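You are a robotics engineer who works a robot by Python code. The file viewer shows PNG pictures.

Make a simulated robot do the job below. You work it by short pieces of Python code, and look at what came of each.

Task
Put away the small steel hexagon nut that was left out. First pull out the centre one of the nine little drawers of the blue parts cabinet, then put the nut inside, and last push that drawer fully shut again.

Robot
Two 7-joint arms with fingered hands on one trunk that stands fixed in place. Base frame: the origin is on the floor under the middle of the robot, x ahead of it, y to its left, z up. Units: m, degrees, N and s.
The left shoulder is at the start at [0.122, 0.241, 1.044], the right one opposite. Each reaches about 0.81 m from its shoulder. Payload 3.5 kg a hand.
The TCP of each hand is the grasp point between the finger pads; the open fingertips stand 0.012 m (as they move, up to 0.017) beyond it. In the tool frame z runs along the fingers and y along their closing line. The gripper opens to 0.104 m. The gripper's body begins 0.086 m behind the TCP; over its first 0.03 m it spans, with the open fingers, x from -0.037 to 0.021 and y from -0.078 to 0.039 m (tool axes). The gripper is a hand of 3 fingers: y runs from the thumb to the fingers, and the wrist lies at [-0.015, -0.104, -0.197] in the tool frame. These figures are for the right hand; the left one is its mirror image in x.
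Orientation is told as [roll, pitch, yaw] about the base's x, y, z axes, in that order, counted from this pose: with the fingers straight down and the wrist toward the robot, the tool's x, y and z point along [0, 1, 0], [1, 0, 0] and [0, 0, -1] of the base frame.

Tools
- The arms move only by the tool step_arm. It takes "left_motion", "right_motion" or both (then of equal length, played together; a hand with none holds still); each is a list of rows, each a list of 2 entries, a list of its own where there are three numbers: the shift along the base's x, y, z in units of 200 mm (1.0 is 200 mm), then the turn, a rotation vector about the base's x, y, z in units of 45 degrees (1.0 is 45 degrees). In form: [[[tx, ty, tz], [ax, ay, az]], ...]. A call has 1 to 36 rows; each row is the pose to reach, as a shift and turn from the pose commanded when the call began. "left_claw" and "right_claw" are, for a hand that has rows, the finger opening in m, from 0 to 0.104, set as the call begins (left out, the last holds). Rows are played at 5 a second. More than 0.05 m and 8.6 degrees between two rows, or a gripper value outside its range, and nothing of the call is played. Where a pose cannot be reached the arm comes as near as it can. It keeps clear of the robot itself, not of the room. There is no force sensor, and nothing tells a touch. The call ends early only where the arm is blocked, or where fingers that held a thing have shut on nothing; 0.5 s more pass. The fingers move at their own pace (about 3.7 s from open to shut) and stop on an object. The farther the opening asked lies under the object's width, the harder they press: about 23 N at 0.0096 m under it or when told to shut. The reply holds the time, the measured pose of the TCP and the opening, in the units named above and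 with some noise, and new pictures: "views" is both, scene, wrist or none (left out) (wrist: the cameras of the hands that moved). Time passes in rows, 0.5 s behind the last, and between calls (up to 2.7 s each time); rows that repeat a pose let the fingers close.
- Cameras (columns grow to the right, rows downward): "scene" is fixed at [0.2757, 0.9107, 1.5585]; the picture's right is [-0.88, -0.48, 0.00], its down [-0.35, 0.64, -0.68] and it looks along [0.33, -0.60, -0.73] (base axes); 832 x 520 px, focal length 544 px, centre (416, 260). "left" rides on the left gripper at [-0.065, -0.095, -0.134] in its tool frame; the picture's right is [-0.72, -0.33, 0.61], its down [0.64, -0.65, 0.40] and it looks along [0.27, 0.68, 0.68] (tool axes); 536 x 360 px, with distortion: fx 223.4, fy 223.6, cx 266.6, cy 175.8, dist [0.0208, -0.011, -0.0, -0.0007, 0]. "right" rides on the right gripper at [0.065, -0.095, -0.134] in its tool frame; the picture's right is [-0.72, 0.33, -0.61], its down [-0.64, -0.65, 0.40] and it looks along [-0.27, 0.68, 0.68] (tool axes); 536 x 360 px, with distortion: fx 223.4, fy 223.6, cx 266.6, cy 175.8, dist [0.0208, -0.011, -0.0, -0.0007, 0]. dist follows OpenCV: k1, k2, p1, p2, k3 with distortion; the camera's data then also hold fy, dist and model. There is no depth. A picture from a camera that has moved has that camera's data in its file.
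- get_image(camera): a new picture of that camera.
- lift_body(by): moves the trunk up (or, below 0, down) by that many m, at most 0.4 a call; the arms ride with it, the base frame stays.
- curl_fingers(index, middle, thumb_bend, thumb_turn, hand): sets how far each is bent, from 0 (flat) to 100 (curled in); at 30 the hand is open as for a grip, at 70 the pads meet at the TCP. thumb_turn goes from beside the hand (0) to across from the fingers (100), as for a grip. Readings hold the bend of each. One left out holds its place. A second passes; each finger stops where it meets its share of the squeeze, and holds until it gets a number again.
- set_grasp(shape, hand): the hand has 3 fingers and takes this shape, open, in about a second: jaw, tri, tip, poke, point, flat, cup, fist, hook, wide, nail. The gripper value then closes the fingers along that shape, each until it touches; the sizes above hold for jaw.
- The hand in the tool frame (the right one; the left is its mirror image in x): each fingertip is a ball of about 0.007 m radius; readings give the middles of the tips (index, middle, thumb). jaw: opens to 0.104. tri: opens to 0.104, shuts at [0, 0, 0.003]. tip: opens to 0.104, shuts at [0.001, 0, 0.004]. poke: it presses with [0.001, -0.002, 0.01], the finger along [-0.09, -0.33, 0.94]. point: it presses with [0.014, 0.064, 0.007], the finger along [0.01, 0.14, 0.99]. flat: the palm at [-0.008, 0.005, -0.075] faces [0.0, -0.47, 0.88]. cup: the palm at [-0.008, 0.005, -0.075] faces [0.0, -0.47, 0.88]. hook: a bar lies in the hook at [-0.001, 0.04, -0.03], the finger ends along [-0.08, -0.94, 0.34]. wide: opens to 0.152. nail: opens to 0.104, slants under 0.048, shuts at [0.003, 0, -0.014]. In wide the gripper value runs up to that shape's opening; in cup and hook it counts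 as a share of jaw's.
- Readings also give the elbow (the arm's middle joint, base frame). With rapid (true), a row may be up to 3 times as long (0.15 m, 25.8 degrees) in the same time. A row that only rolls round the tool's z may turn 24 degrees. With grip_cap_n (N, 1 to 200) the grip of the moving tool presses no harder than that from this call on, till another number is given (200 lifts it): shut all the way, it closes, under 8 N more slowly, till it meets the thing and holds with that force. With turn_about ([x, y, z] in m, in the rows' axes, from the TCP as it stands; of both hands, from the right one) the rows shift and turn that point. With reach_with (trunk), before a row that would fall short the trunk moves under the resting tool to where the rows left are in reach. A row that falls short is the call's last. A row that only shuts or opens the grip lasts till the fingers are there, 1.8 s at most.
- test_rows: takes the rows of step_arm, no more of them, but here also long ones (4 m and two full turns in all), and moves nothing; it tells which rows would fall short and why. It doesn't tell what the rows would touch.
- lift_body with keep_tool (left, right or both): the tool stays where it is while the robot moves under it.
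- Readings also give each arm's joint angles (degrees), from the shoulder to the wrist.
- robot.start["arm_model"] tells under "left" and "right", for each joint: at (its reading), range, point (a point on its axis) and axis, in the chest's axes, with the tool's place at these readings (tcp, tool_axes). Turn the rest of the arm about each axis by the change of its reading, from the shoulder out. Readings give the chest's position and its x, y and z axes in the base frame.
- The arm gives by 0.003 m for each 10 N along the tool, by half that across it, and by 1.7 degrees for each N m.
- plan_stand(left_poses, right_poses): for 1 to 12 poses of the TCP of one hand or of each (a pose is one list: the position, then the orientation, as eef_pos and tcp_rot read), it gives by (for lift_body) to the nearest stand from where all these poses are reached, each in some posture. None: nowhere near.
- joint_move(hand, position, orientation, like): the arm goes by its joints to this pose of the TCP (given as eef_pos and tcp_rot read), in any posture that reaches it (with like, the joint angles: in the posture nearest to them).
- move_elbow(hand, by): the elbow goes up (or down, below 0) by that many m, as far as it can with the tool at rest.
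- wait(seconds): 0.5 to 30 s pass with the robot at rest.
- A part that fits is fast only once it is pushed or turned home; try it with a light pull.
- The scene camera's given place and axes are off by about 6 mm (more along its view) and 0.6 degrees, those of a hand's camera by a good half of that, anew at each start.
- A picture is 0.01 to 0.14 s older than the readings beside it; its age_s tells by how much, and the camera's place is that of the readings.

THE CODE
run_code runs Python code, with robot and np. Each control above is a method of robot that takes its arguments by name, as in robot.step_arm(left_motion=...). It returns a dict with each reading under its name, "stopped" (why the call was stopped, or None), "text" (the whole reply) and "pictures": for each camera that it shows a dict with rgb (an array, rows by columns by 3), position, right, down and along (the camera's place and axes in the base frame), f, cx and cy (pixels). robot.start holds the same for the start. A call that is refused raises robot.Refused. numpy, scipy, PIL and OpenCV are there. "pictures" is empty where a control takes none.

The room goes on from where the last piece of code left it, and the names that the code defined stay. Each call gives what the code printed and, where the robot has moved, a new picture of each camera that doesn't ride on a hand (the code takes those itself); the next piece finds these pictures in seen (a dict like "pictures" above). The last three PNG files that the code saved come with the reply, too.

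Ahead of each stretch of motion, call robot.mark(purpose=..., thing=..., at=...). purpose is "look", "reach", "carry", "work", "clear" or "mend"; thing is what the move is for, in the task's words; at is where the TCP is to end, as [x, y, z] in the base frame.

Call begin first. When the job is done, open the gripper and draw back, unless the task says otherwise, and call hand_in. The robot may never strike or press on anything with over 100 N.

Request:
begin()

```text
The code runs in /workdir/runs/start0.
clock: 0.0
left_eef_pos: [0.3699, 0.4497, 1.1335]
left_tcp_rot: [0.0, -0.1, 0.1]
left_grip_width: 0.1038
left_shape: jaw
left_bend: [30.0, 30.0, 30.0, 97.0]
left_fingertips: [[-0.0063, 0.0579, 0.0026], [0.0108, 0.0597, 0.0047], [-0.0003, -0.0582, 0.0021]]
left_joint angles: [36.9, 96.2, 39.5, 107.2, 103.1, -109.7, 22.4]
left_elbow: [0.1238, 0.5381, 1.0967]
right_eef_pos: [0.515, 0.0311, 1.11]
right_tcp_rot: [0.0, 0.0, 0.1]
right_grip_width: 0.1037
right_shape: jaw
right_bend: [30.0, 30.0, 30.0, 97.0]
right_fingertips: [[0.006, 0.0583, 0.0027], [-0.0103, 0.0593, 0.0037], [-0.0001, -0.0586, 0.002]]
right_joint angles: [133.7, 4.4, -70.4, 84.6, -102.1, 107.5, -103.4]
right_elbow: [0.3898, -0.2374, 1.1907]
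trunk travel left (down, up): [-0.144, 0.61]
chest position: [0.1017, 0.0, 1.0507]
chest axes: [[0.9585, -0.0002, -0.2852], [0.0002, 1.0, 0.0], [0.2852, -0.0001, 0.9585]]
at 0 s; pictures: scene
```

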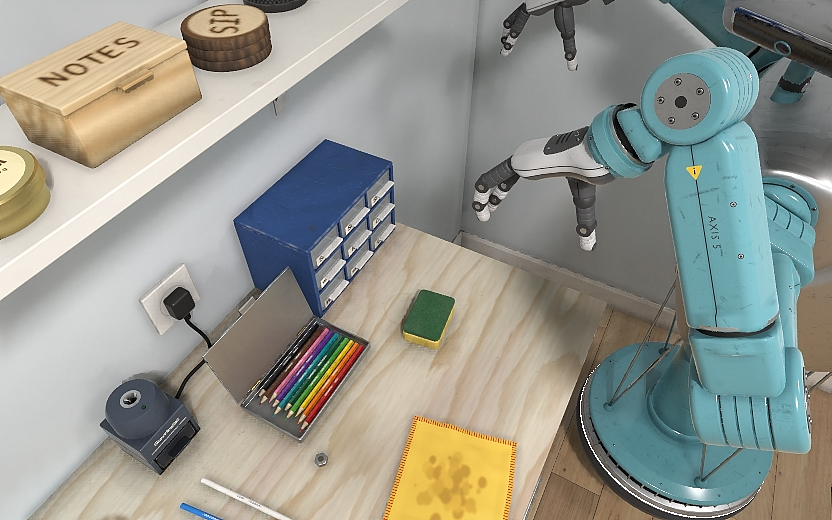

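```python
import numpy as np, cv2
from PIL import Image
print(robot.start.keys())
print(robot.start['arm_model'])
P={}
for c in ['scene','left','right']:
    r=robot.get_image(camera=c)
    p=r['pictures'][c]
    P[c]=p
    print(c,{k:v for k,v in p.items() if k!='rgb'})
    im=Image.fromarray(p['rgb'])
    im=im.resize((im.width*2,im.height*2),Image.LANCZOS)
    im.save(c+'0.png')
print(r['text'])
```

```text
dict_keys(['stopped', 'text', 'clock', 'left_eef_pos', 'left_tcp_rot', 'left_grip_width', 'left_shape', 'left_bend', 'left_fingertips', 'left_joint angles', 'left_elbow', 'right_eef_pos', 'right_tcp_rot', 'right_grip_width', 'right_shape', 'right_bend', 'right_fingertips', 'right_joint angles', 'right_elbow', 'trunk travel left (down, up)', 'chest position', 'chest axes', 'pictures', 'arm_model'])
{'left': {'at': [36.86, 96.2, 39.53, 107.19, 103.07, -109.66, 22.45], 'range': [[-66.0, 170.0], [-23.0, 147.0], [-147.0, 147.0], [2.0, 144.0], [-164.0, 164.0], [-115.0, 115.0], [-172.0, 172.0]], 'point': [[0.02, 0.1735, 0.0], [0.02, 0.2405, 0.0], [0.0141, 0.3305, 0.0078], [0.0073, 0.5384, 0.0539], [0.0295, 0.5331, 0.1447], [0.0761, 0.465, 0.3151], [0.1203, 0.465, 0.2824]], 'axis': [[0.0, -1.0, 0.0], [0.8001, 0.0, 0.5999], [0.0648, -0.9942, -0.0864], [0.9692, 0.0833, -0.2318], [-0.2461, 0.3594, -0.9001], [-0.2273, -0.9242, -0.3069], [-0.8045, 0.0006, 0.594]], 'slides': [False, False, False, False, False, False, False], 'tcp': [0.2324, 0.4498, 0.1558], 'tool_axes': [[0.0005, 1.0, -0.0003], [0.9585, -0.0004, 0.285], [0.285, -0.0004, -0.9585]]}, 'right': {'at': [133.74, 4.42, -70.43, 84.59, -102.06, 107.48, -103.38], 'range': [[-66.0, 170.0], [-23.0, 147.0], [-147.0, 147.0], [2.0, 144.0], [-164.0, 164.0], [-115.0, 115.0], [-172.0, 172.0]], 'point': [[0.02, -0.1735, 0.0], [0.02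, -0.2405, 0.0], [0.0852, -0.2475, 0.0624], [0.2321, -0.2368, 0.2163], [0.2434, -0.1588, 0.2669], [0.2224, 0.0168, 0.3343], [0.2667, 0.0168, 0.3016]], 'axis': [[0.0, -1.0, 0.0], [0.6914, 0.0, -0.7225], [0.7203, -0.077, 0.6893], [-0.6701, -0.334, 0.6629], [-0.1105, 0.928, 0.3559], [-0.5778, 0.2314, -0.7827], [0.8045, -0.0001, -0.5939]], 'slides': [False, False, False, False, False, False, False], 'tcp': [0.3788, 0.0319, 0.175], 'tool_axes': [[0.0001, 1.0, 0.0], [0.9585, -0.0001, 0.2851], [0.2851, 0.0, -0.9585]]}}
scene {'position': array([0.2757, 0.9107, 1.5585]), 'right': array([-0.8772, -0.4801,  0.    ]), 'down': array([-0.3506,  0.6406, -0.6832]), 'along': array([ 0.328 , -0.5993, -0.7302]), 'f': 544.5, 'cx': 416.0, 'cy': 260.0, 'age_s': 0.101}
left {'position': array([0.2741, 0.3844, 1.2661]), 'right': array([-0.3269, -0.7195, -0.6127]), 'down': array([-0.6527,  0.6408, -0.4043]), 'along': array([ 0.6834,  0.2678, -0.6791]), 'f': 223.4, 'cx': 266.6, 'cy': 175.8, 'fy': 223.6, 'dist': array([ 0.0208, -0.011 , -0.    , -0.0007,  0.    ]), 'model': 'radial', 'age_s': 0.039}
right {'position': array([0.4202, 0.0958, 1.2447]), 'right': array([ 0.3257, -0.7198,  0.613 ]), 'down': array([-0.6538, -0.6398, -0.404 ]), 'along': array([ 0.683 , -0.2692, -0.679 ]), 'f': 223.4, 'cx': 266.6, 'cy': 175.8, 'fy': 223.6, 'dist': array([ 0.0208, -0.011 , -0.    , -0.0007,  0.    ]), 'model': 'radial', 'age_s': 0.028}
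taken
at 0 s; pictures: scene0.png, left0.png, right0.png
```

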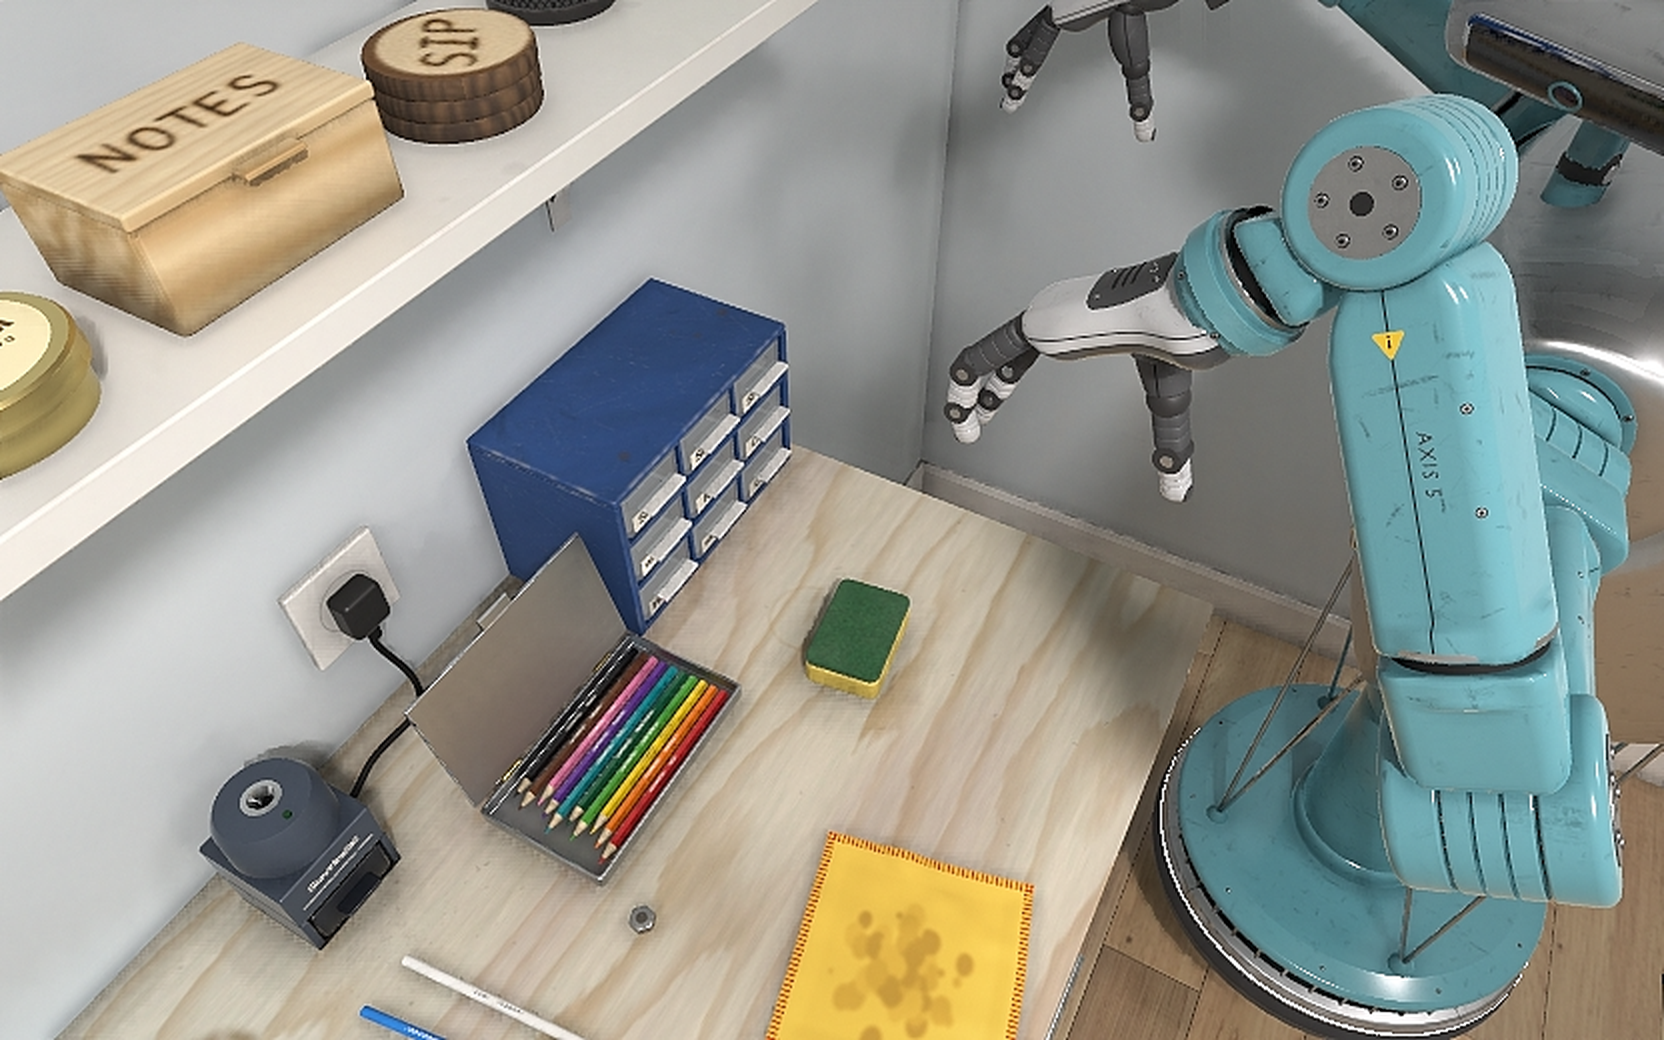

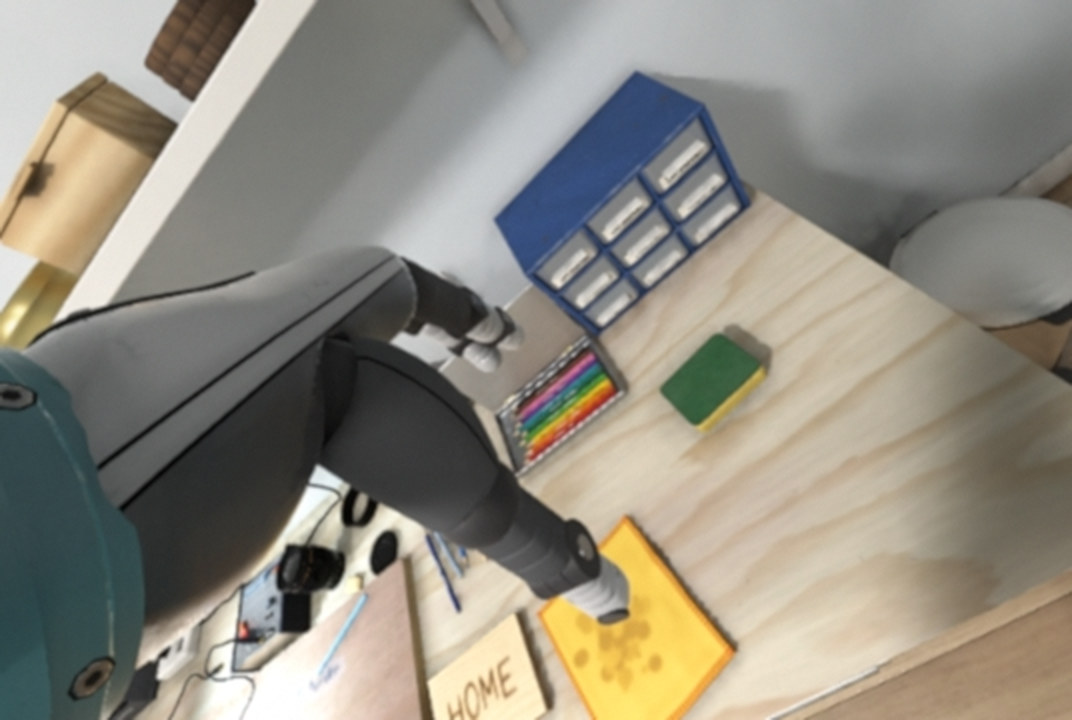

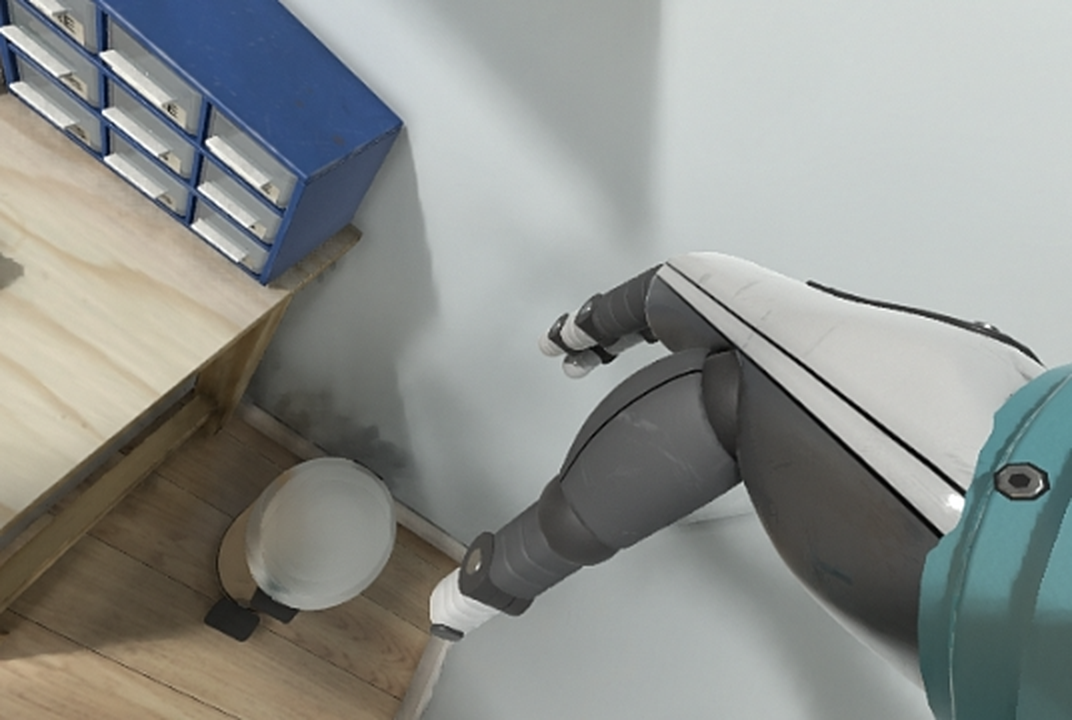

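```python
def ray(p,u,v):
    if 'dist' in p:
        K=np.array([[p['f'],0,p['cx']],[0,p['fy'],p['cy']],[0,0,1]])
        x,y=cv2.undistortPointsIter(np.array([[[u,v]]],float),K,np.array(p['dist'],float),None,None,(3,100,1e-10))[0,0]
    else:
        x,y=(u-p['cx'])/p['f'],(v-p['cy'])/p['f']
    d=x*np.array(p['right'])+y*np.array(p['down'])+np.array(p['along'])
    return np.array(p['position']),d/np.linalg.norm(d)
def proj(p,X):
    X=np.atleast_2d(np.array(X,float))-np.array(p['position'])
    c=np.stack([X@np.array(p['right']),X@np.array(p['down']),X@np.array(p['along'])],1)
    if 'dist' in p:
        K=np.array([[p['f'],0,p['cx']],[0,p['fy'],p['cy']],[0,0,1]])
        return cv2.projectPoints(c,np.zeros(3),np.zeros(3),K,np.array(p['dist'],float))[0][:,0]
    return np.stack([c[:,0]/c[:,2]*p['f']+p['cx'],c[:,1]/c[:,2]*p['f']+p['cy']],1)
def tri(obs):
    A=np.zeros((3,3));b=np.zeros(3);R=[]
    for p,u,v in obs:
        o,d=ray(p,u,v);M=np.eye(3)-np.outer(d,d);A+=M;b+=M@o;R.append((o,M))
    X=np.linalg.solve(A,b)
    return X,[round(float(np.linalg.norm(M@(X-o))),4) for o,M in R]
def onz(p,u,v,z):
    o,d=ray(p,u,v);return o+d*(z-o[2])/d[2]
from PIL import ImageDraw
def zoom(p,box,s,name,pts=None,grid=10):
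    im=Image.fromarray(p['rgb']).crop(box)
    im=im.resize((im.width*s,im.height*s),Image.BICUBIC)
    d=ImageDraw.Draw(im)
    if grid:
        for u in range((box[0]//grid+1)*grid,box[2],grid):
            x=(u-box[0]+.5)*s; d.line([x,0,x,8],fill='red'); d.text((x-8,10),str(u),fill='red')
        for v in range((box[1]//grid+1)*grid,box[3],grid):
            y=(v-box[1]+.5)*s; d.line([0,y,8,y],fill='red'); d.text((10,y-5),str(v),fill='red')
    if pts is not None:
        for u,v in pts:
            x=(u-box[0]+.5)*s;y=(v-box[1]+.5)*s
            d.ellipse([x-3,y-3,x+3,y+3],outline='red')
    im.save(name)
def avg(c,n=6):
    ps=[robot.get_image(camera=c)['pictures'][c] for _ in range(n)]
    p=dict(ps[-1]); p['rgb']=np.mean([q['rgb'].astype(float) for q in ps],0).round().astype(np.uint8)
    for k in ['position','right','down','along']: p[k]=np.mean([q[k] for q in ps],0)
    return p
for c in P: P[c]=avg(c)
zoom(P['scene'],(290,130,410,330),7,'a.png')
zoom(P['left'],(240,25,390,180),8,'b.png')
zoom(P['right'],(0,0,210,160),7,'c.png')
print(robot.get_image(camera='scene')['text'])
```

```text
taken
at 0 s; pictures: a.png, b.png, c.png
```

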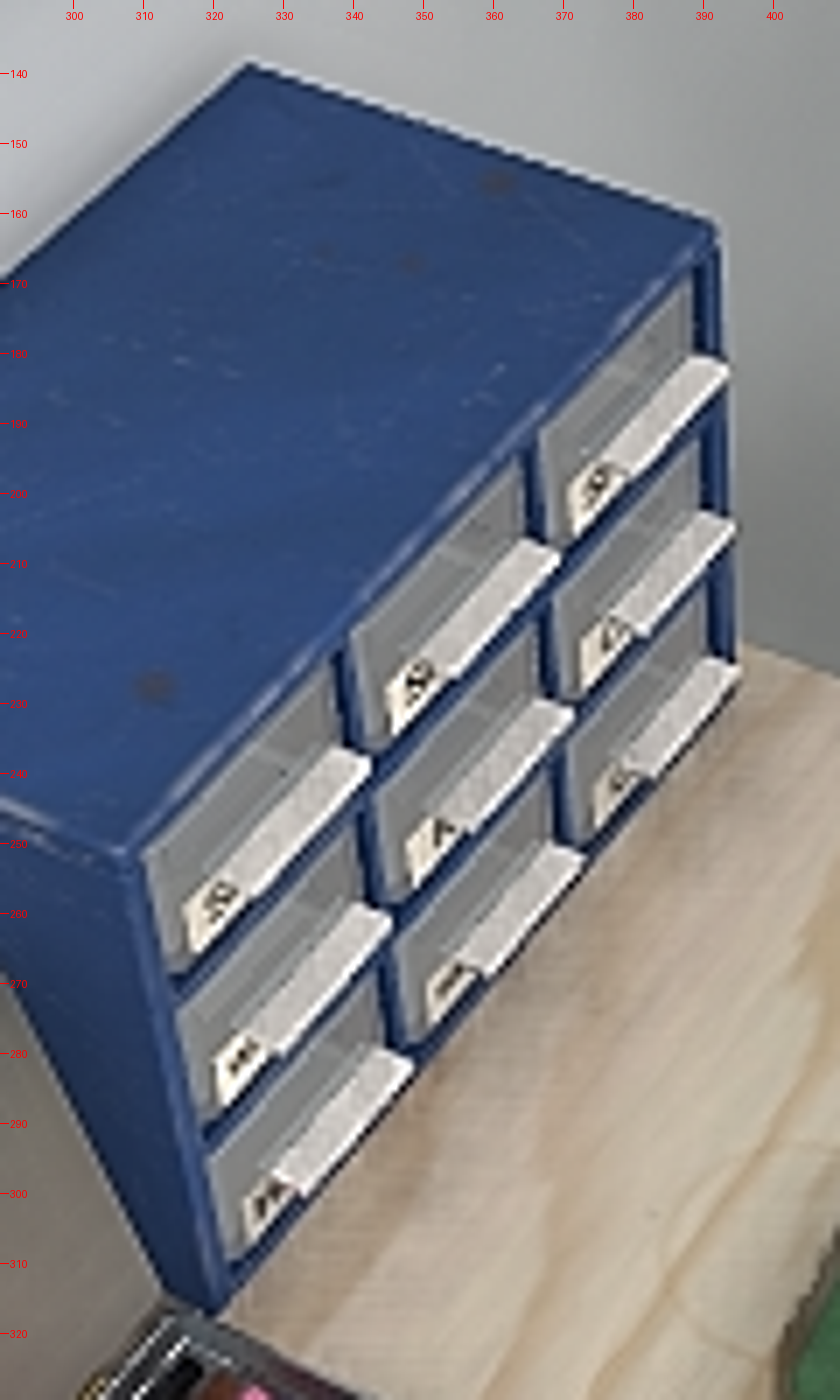

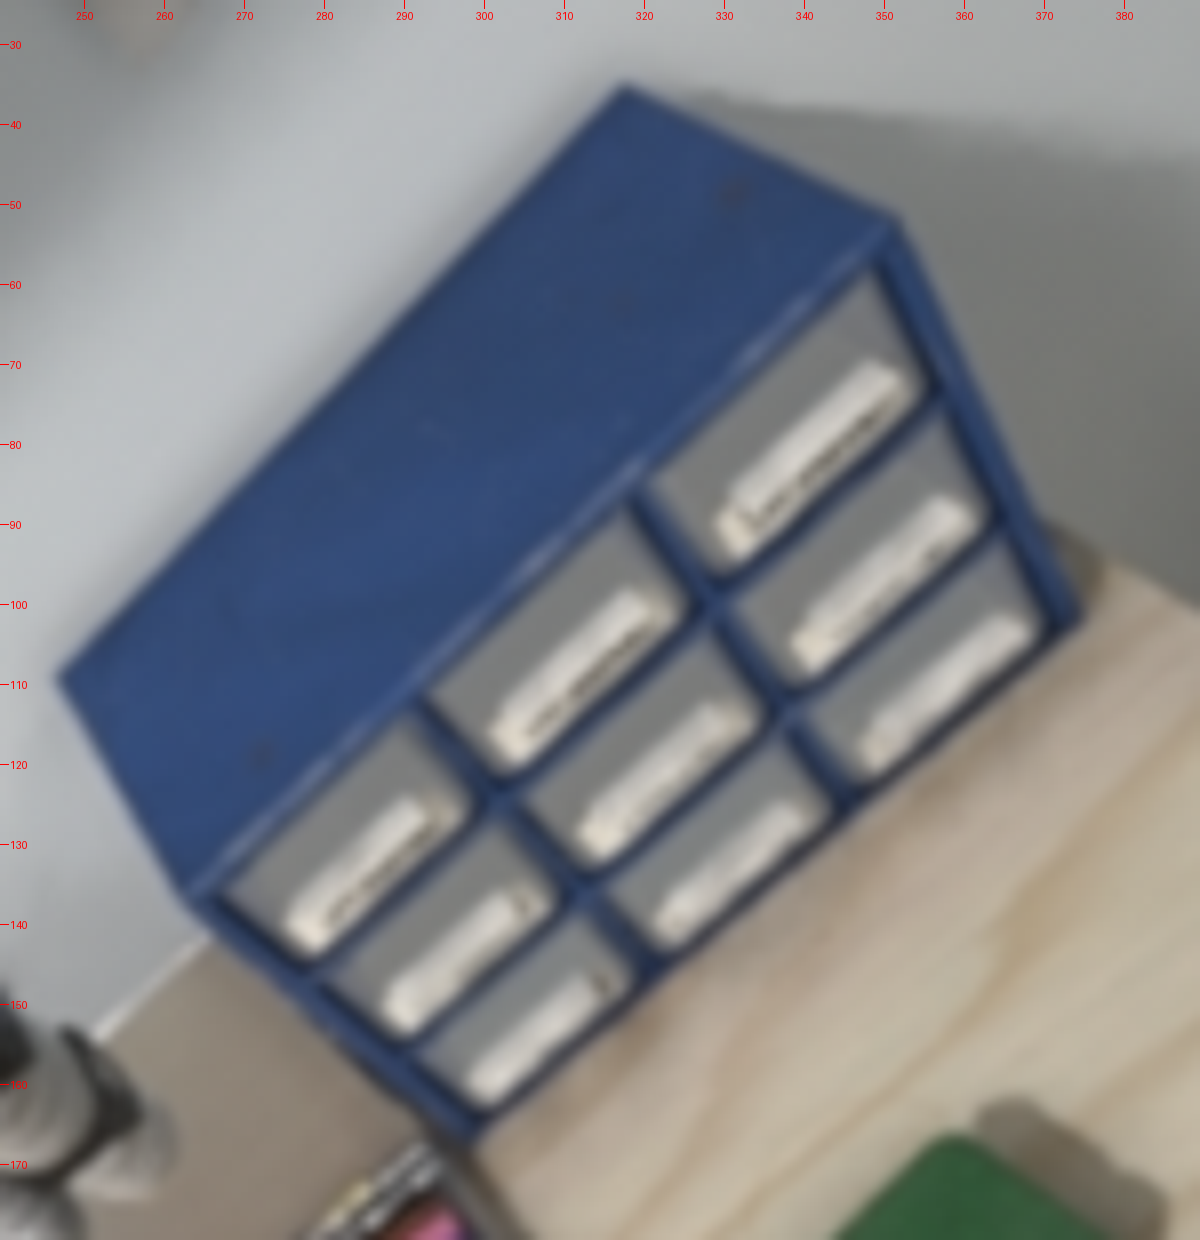

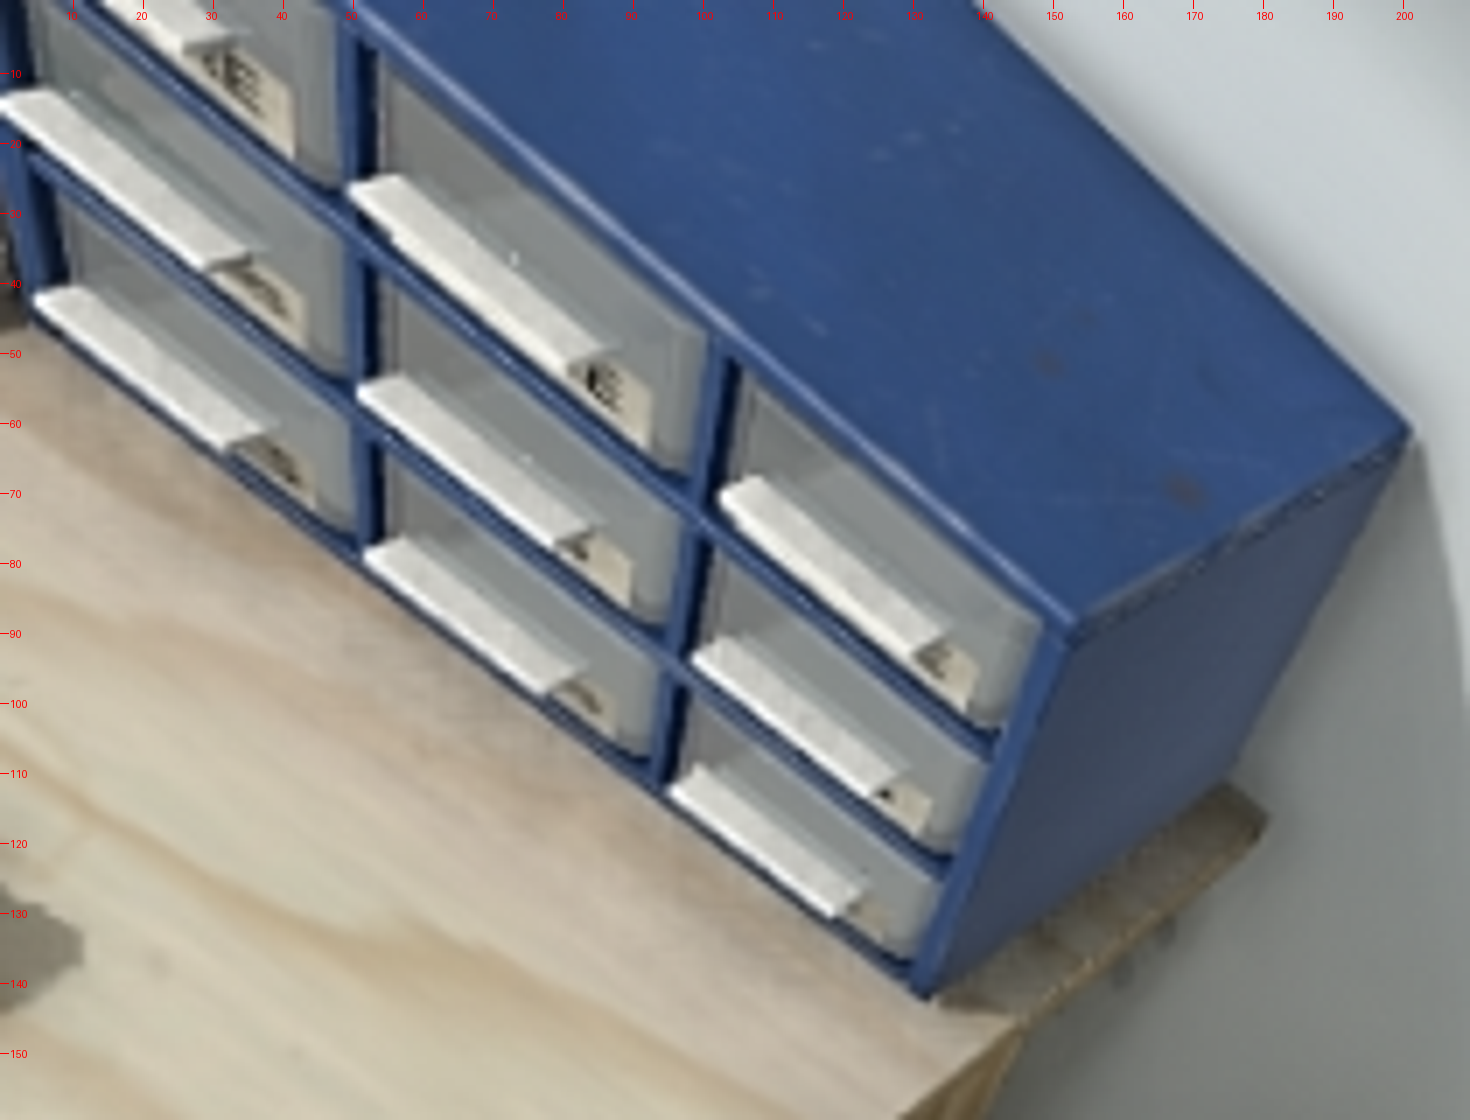

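```python
S,L,R=P['scene'],P['left'],P['right']
def za(x,y): return (S,290+x/7-.5,130+y/7-.5)
def zb(x,y): return (L,240+x/8-.5,25+y/8-.5)
def zc(x,y): return (R,x/7-.5,y/7-.5)
pts={
'top_back_right':[za(248,61),zb(625,82),zc(1412,428)],
'top_front_right':[za(719,221),zb(897,213),zc(1068,630)],
'bot_front_right':[za(742,690),zb(1087,617),zc(926,1002)],
'top_front_left':[za(122,857),zb(183,897)],
'bot_front_left':[za(215,1320),zb(472,1142)],
'top_back_left':[(S,233.5,220),zb(54,678)],
'spot':[za(499,184),zb(735,191),zc(1186,490)],
'spot2':[za(154,687),zb(262,755)],
'tabC_outer_right':[za(574,711),zc(553,545)],
'tabC_outer_left':[za(478,820),zc(359,392)],
'tabC_in_right':[za(541,700),zc(592,527)],
'tabC_in_left':[za(447,808),zc(405,378)],
'tabT_outer_right':[za(559,553),zc(570,364)],
'tabT_outer_left':[za(455,664),zc(350,189)],
'tabB_outer_right':[za(586,855),zc(541,692)],
'tabB_outer_left':[za(492,972),zc(364,553)],
'tabTR_outer_right':[za(729,368),zc(912,651)],
'tabTR_outer_left':[za(635,468),zc(720,492)],
}
for k,o in pts.items():
    X,e=tri(o);print(k,X.round(4),e)
zoom(S,(300,440,345,480),20,'a.png',grid=5)
zoom(S,(170,250,530,520),4,'b.png',grid=20)
zoom(L,(180,150,420,360),5,'c.png',grid=20)
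```

```text
top_back_right [0.8509 0.2175 0.9479] [0.0072, 0.002, 0.0058]
top_front_right [0.7002 0.2179 0.9489] [0.0066, 0.0006, 0.0062]
bot_front_right [0.6998 0.2164 0.7817] [0.0047, 0.0001, 0.0047]
top_front_left [0.7079 0.4751 0.9453] [0.0011, 0.0011]
bot_front_left [0.7083 0.476  0.7751] [0.0013, 0.0013]
top_back_left [0.8572 0.475  0.945 ] [0.0024, 0.0024]
spot [0.7606 0.2314 0.9491] [0.0057, 0.001, 0.0049]
spot2 [0.7309 0.4303 0.9476] [0.0026, 0.0026]
tabC_outer_right [0.6852 0.323  0.8688] [0.0054, 0.0054]
tabC_outer_left [0.6846 0.3691 0.8696] [0.0058, 0.0058]
tabC_in_right [0.6956 0.3234 0.8688] [0.0048, 0.0048]
tabC_in_left [0.6947 0.3689 0.8695] [0.005, 0.005]
tabT_outer_right [0.6862 0.3232 0.9231] [0.0051, 0.0051]
tabT_outer_left [0.6855 0.3702 0.9232] [0.0061, 0.0061]
tabB_outer_right [0.6847 0.3229 0.8151] [0.0057, 0.0057]
tabB_outer_left [0.6848 0.3704 0.8146] [0.0051, 0.0051]
tabTR_outer_right [0.6854 0.2406 0.9237] [0.0051, 0.0051]
tabTR_outer_left [0.6854 0.2874 0.924 ] [0.0055, 0.0055]
at 0 s; pictures: a.png, b.png, c.png
```

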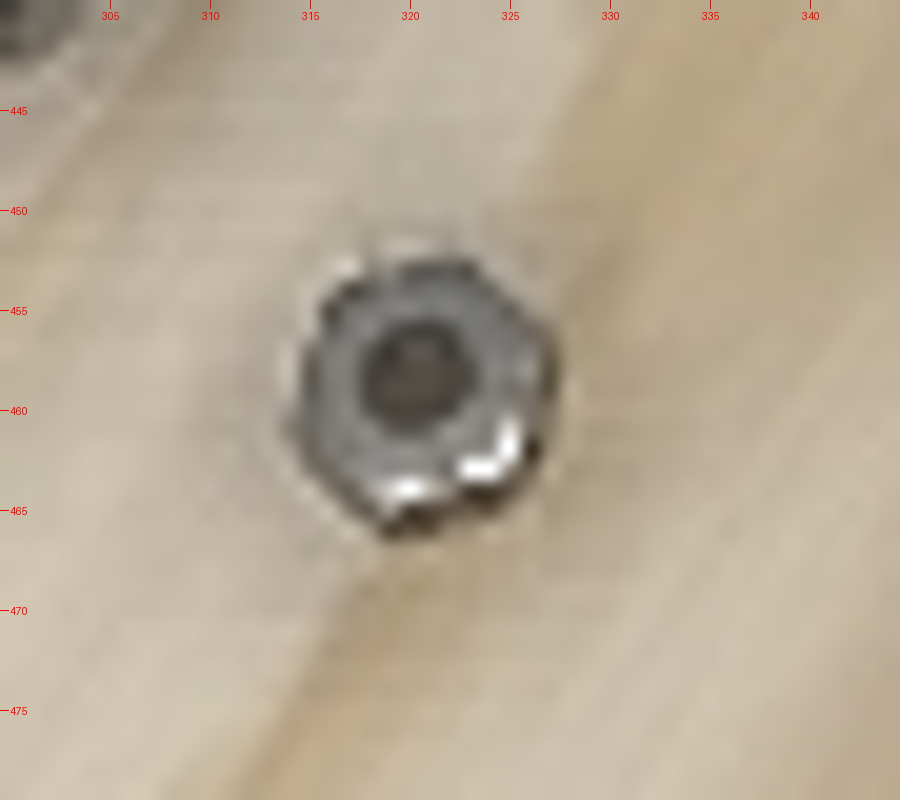

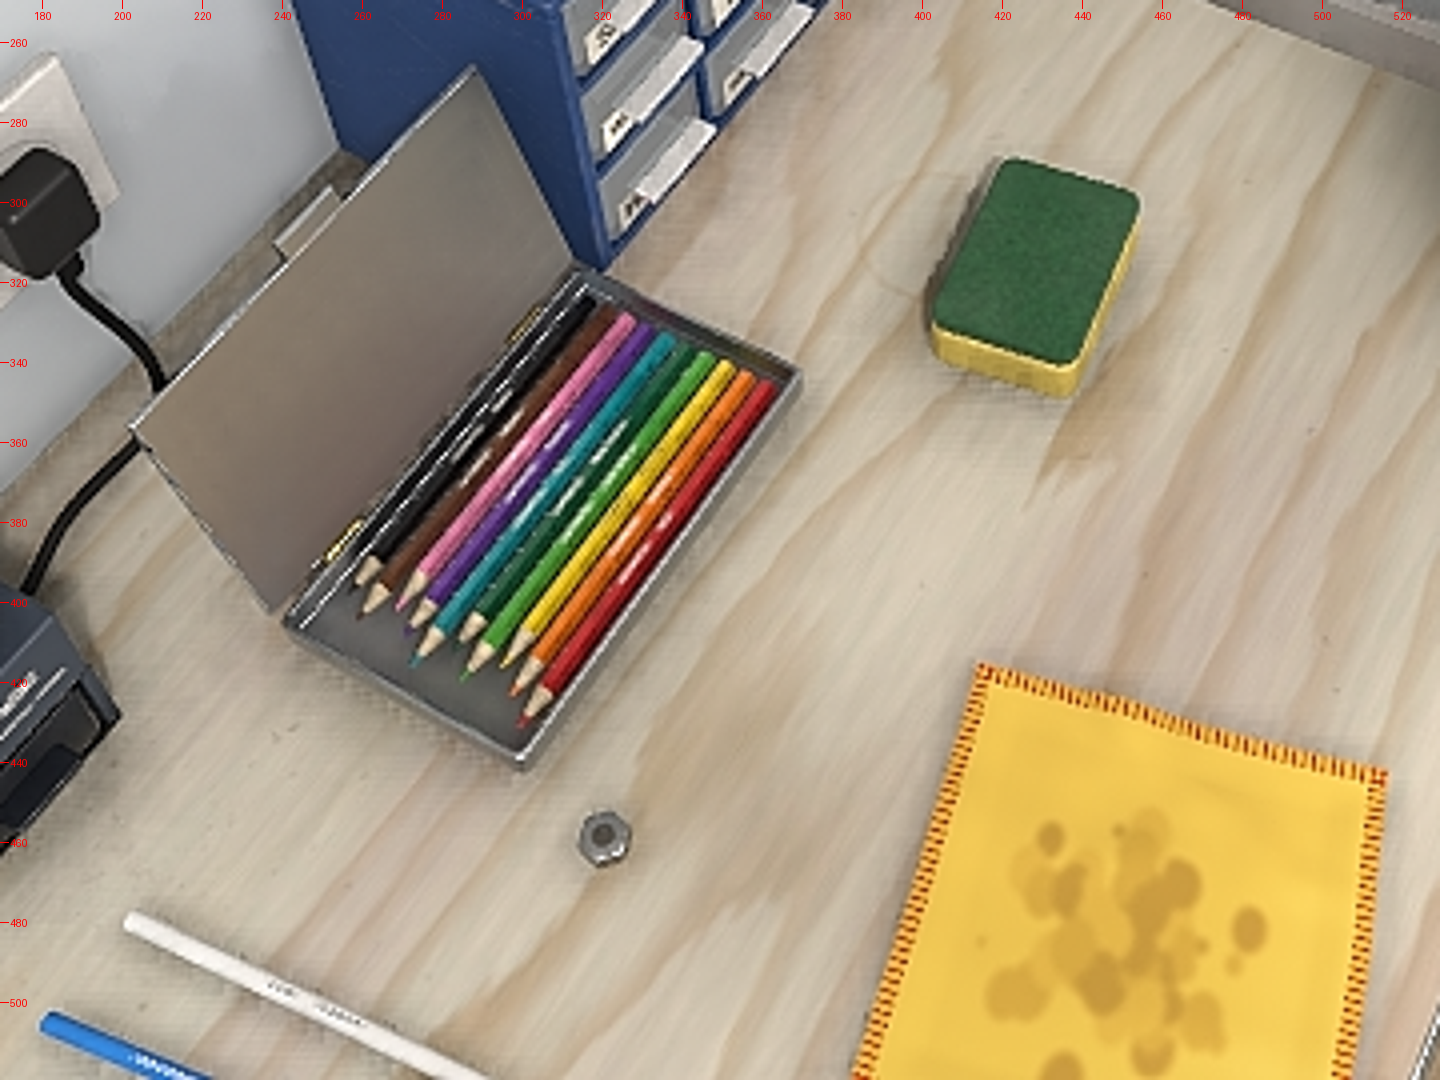

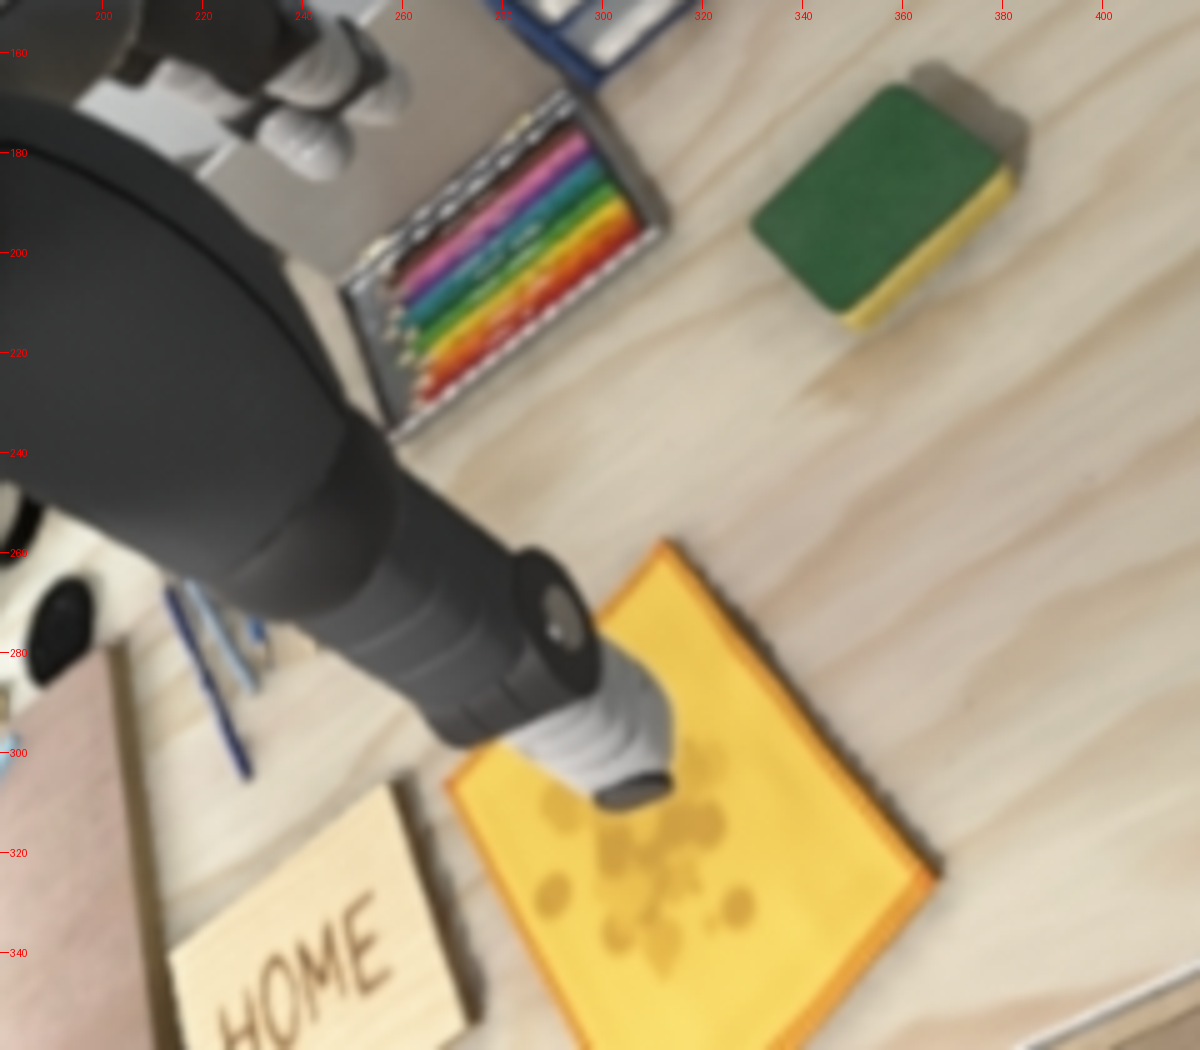

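```python
from scipy.spatial.transform import Rotation as Rot
R0=np.array([[0,1,0],[1,0,0],[0,0,-1.]]).T
def Rof(rpy): return Rot.from_euler('xyz',rpy,degrees=True).as_matrix()@R0
def rpyof(M): return Rot.from_matrix(M@R0.T).as_euler('xyz',degrees=True)
def tips(r,h='left'):
    return np.array(r[h+'_eef_pos'])+np.array(r[h+'_fingertips'])@Rof(r[h+'_tcp_rot']).T
st=robot.start
tl,tr=tips(st,'left'),tips(st,'right')
print(proj(S,tl),proj(S,tr),proj(L,tl),proj(R,tr))
zoom(S,(460,160,610,260),9,'a.png',proj(S,tl))
zoom(S,(490,10,600,80),12,'b.png',proj(S,tr))
zoom(L,(200,130,340,330),7,'c.png',proj(L,tl))
print('nut',onz(S,320.5,458.3,0.788))
for n,(x,y) in dict(a=(1005,157),b=(1142,195),c=(1075,367),d=(930,322)).items():
    print('sponge',onz(S,170+x/4-.5,250+y/4-.5,0.808))
def z1(x,y): return (S,170+x/4-.5,250+y/4-.5)
def z2(x,y): return (L,180+x/5-.5,150+y/5-.5)
for k,o in dict(cl1=[z1(980,661),z2(665,538)],cl2=[z1(1387,772),z2(940,878)],sp=[z1(1249,929),z2(738,906)],tin1=[z1(800,373),z2(662,232)],tin2=[z1(522,763),z2(392,440)],tin3=[z1(284,623),z2(342,288)],lid=[z1(131,430),z2(200,175)],spg=[z1(1075,367),z2(841,315)],spg2=[z1(1005,157),z2(897,81)]).items():
    X,e=tri(o);print(k,X.round(4),e)
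```

```text
[[493.06127059 208.64765073]
 [485.66084635 218.09576228]
 [588.28927144 245.18459498]] [[506.68921059  56.28401827]
 [509.58785039  52.84945073]
 [572.94779816  70.16747342]] [[256.09353362 167.55663881]
 [244.64261336 178.66121702]
 [305.9268509  295.24517156]] [[274.77105723 168.38002506]
 [286.21848374 178.92902174]
 [224.45630176 297.54825185]]
nut [0.55443655 0.6889211  0.788     ]
sponge [0.57132254 0.35276228 0.808     ]
sponge [0.50768123 0.34296295 0.808     ]
sponge [0.49200653 0.43871836 0.808     ]
sponge [0.55596325 0.44775505 0.808     ]
cl1 [0.4677 0.5628 0.7845] [0.0012, 0.0012]
cl2 [0.3152 0.5297 0.7858] [0.0, 0.0]
sp [0.337  0.6059 0.7832] [0.0003, 0.0003]
tin1 [0.5958 0.4862 0.7876] [0.0029, 0.0029]
tin2 [0.5979 0.6804 0.7855] [0.0001, 0.0001]
tin3 [0.7132 0.679  0.7834] [0.0017, 0.0017]
lid [0.7538 0.6781 0.8919] [0.0007, 0.0007]
spg [0.4923 0.4377 0.8061] [0.0003, 0.0003]
spg2 [0.5683 0.3544 0.8072] [0.0033, 0.0033]
at 0 s; pictures: a.png, b.png, c.png
```

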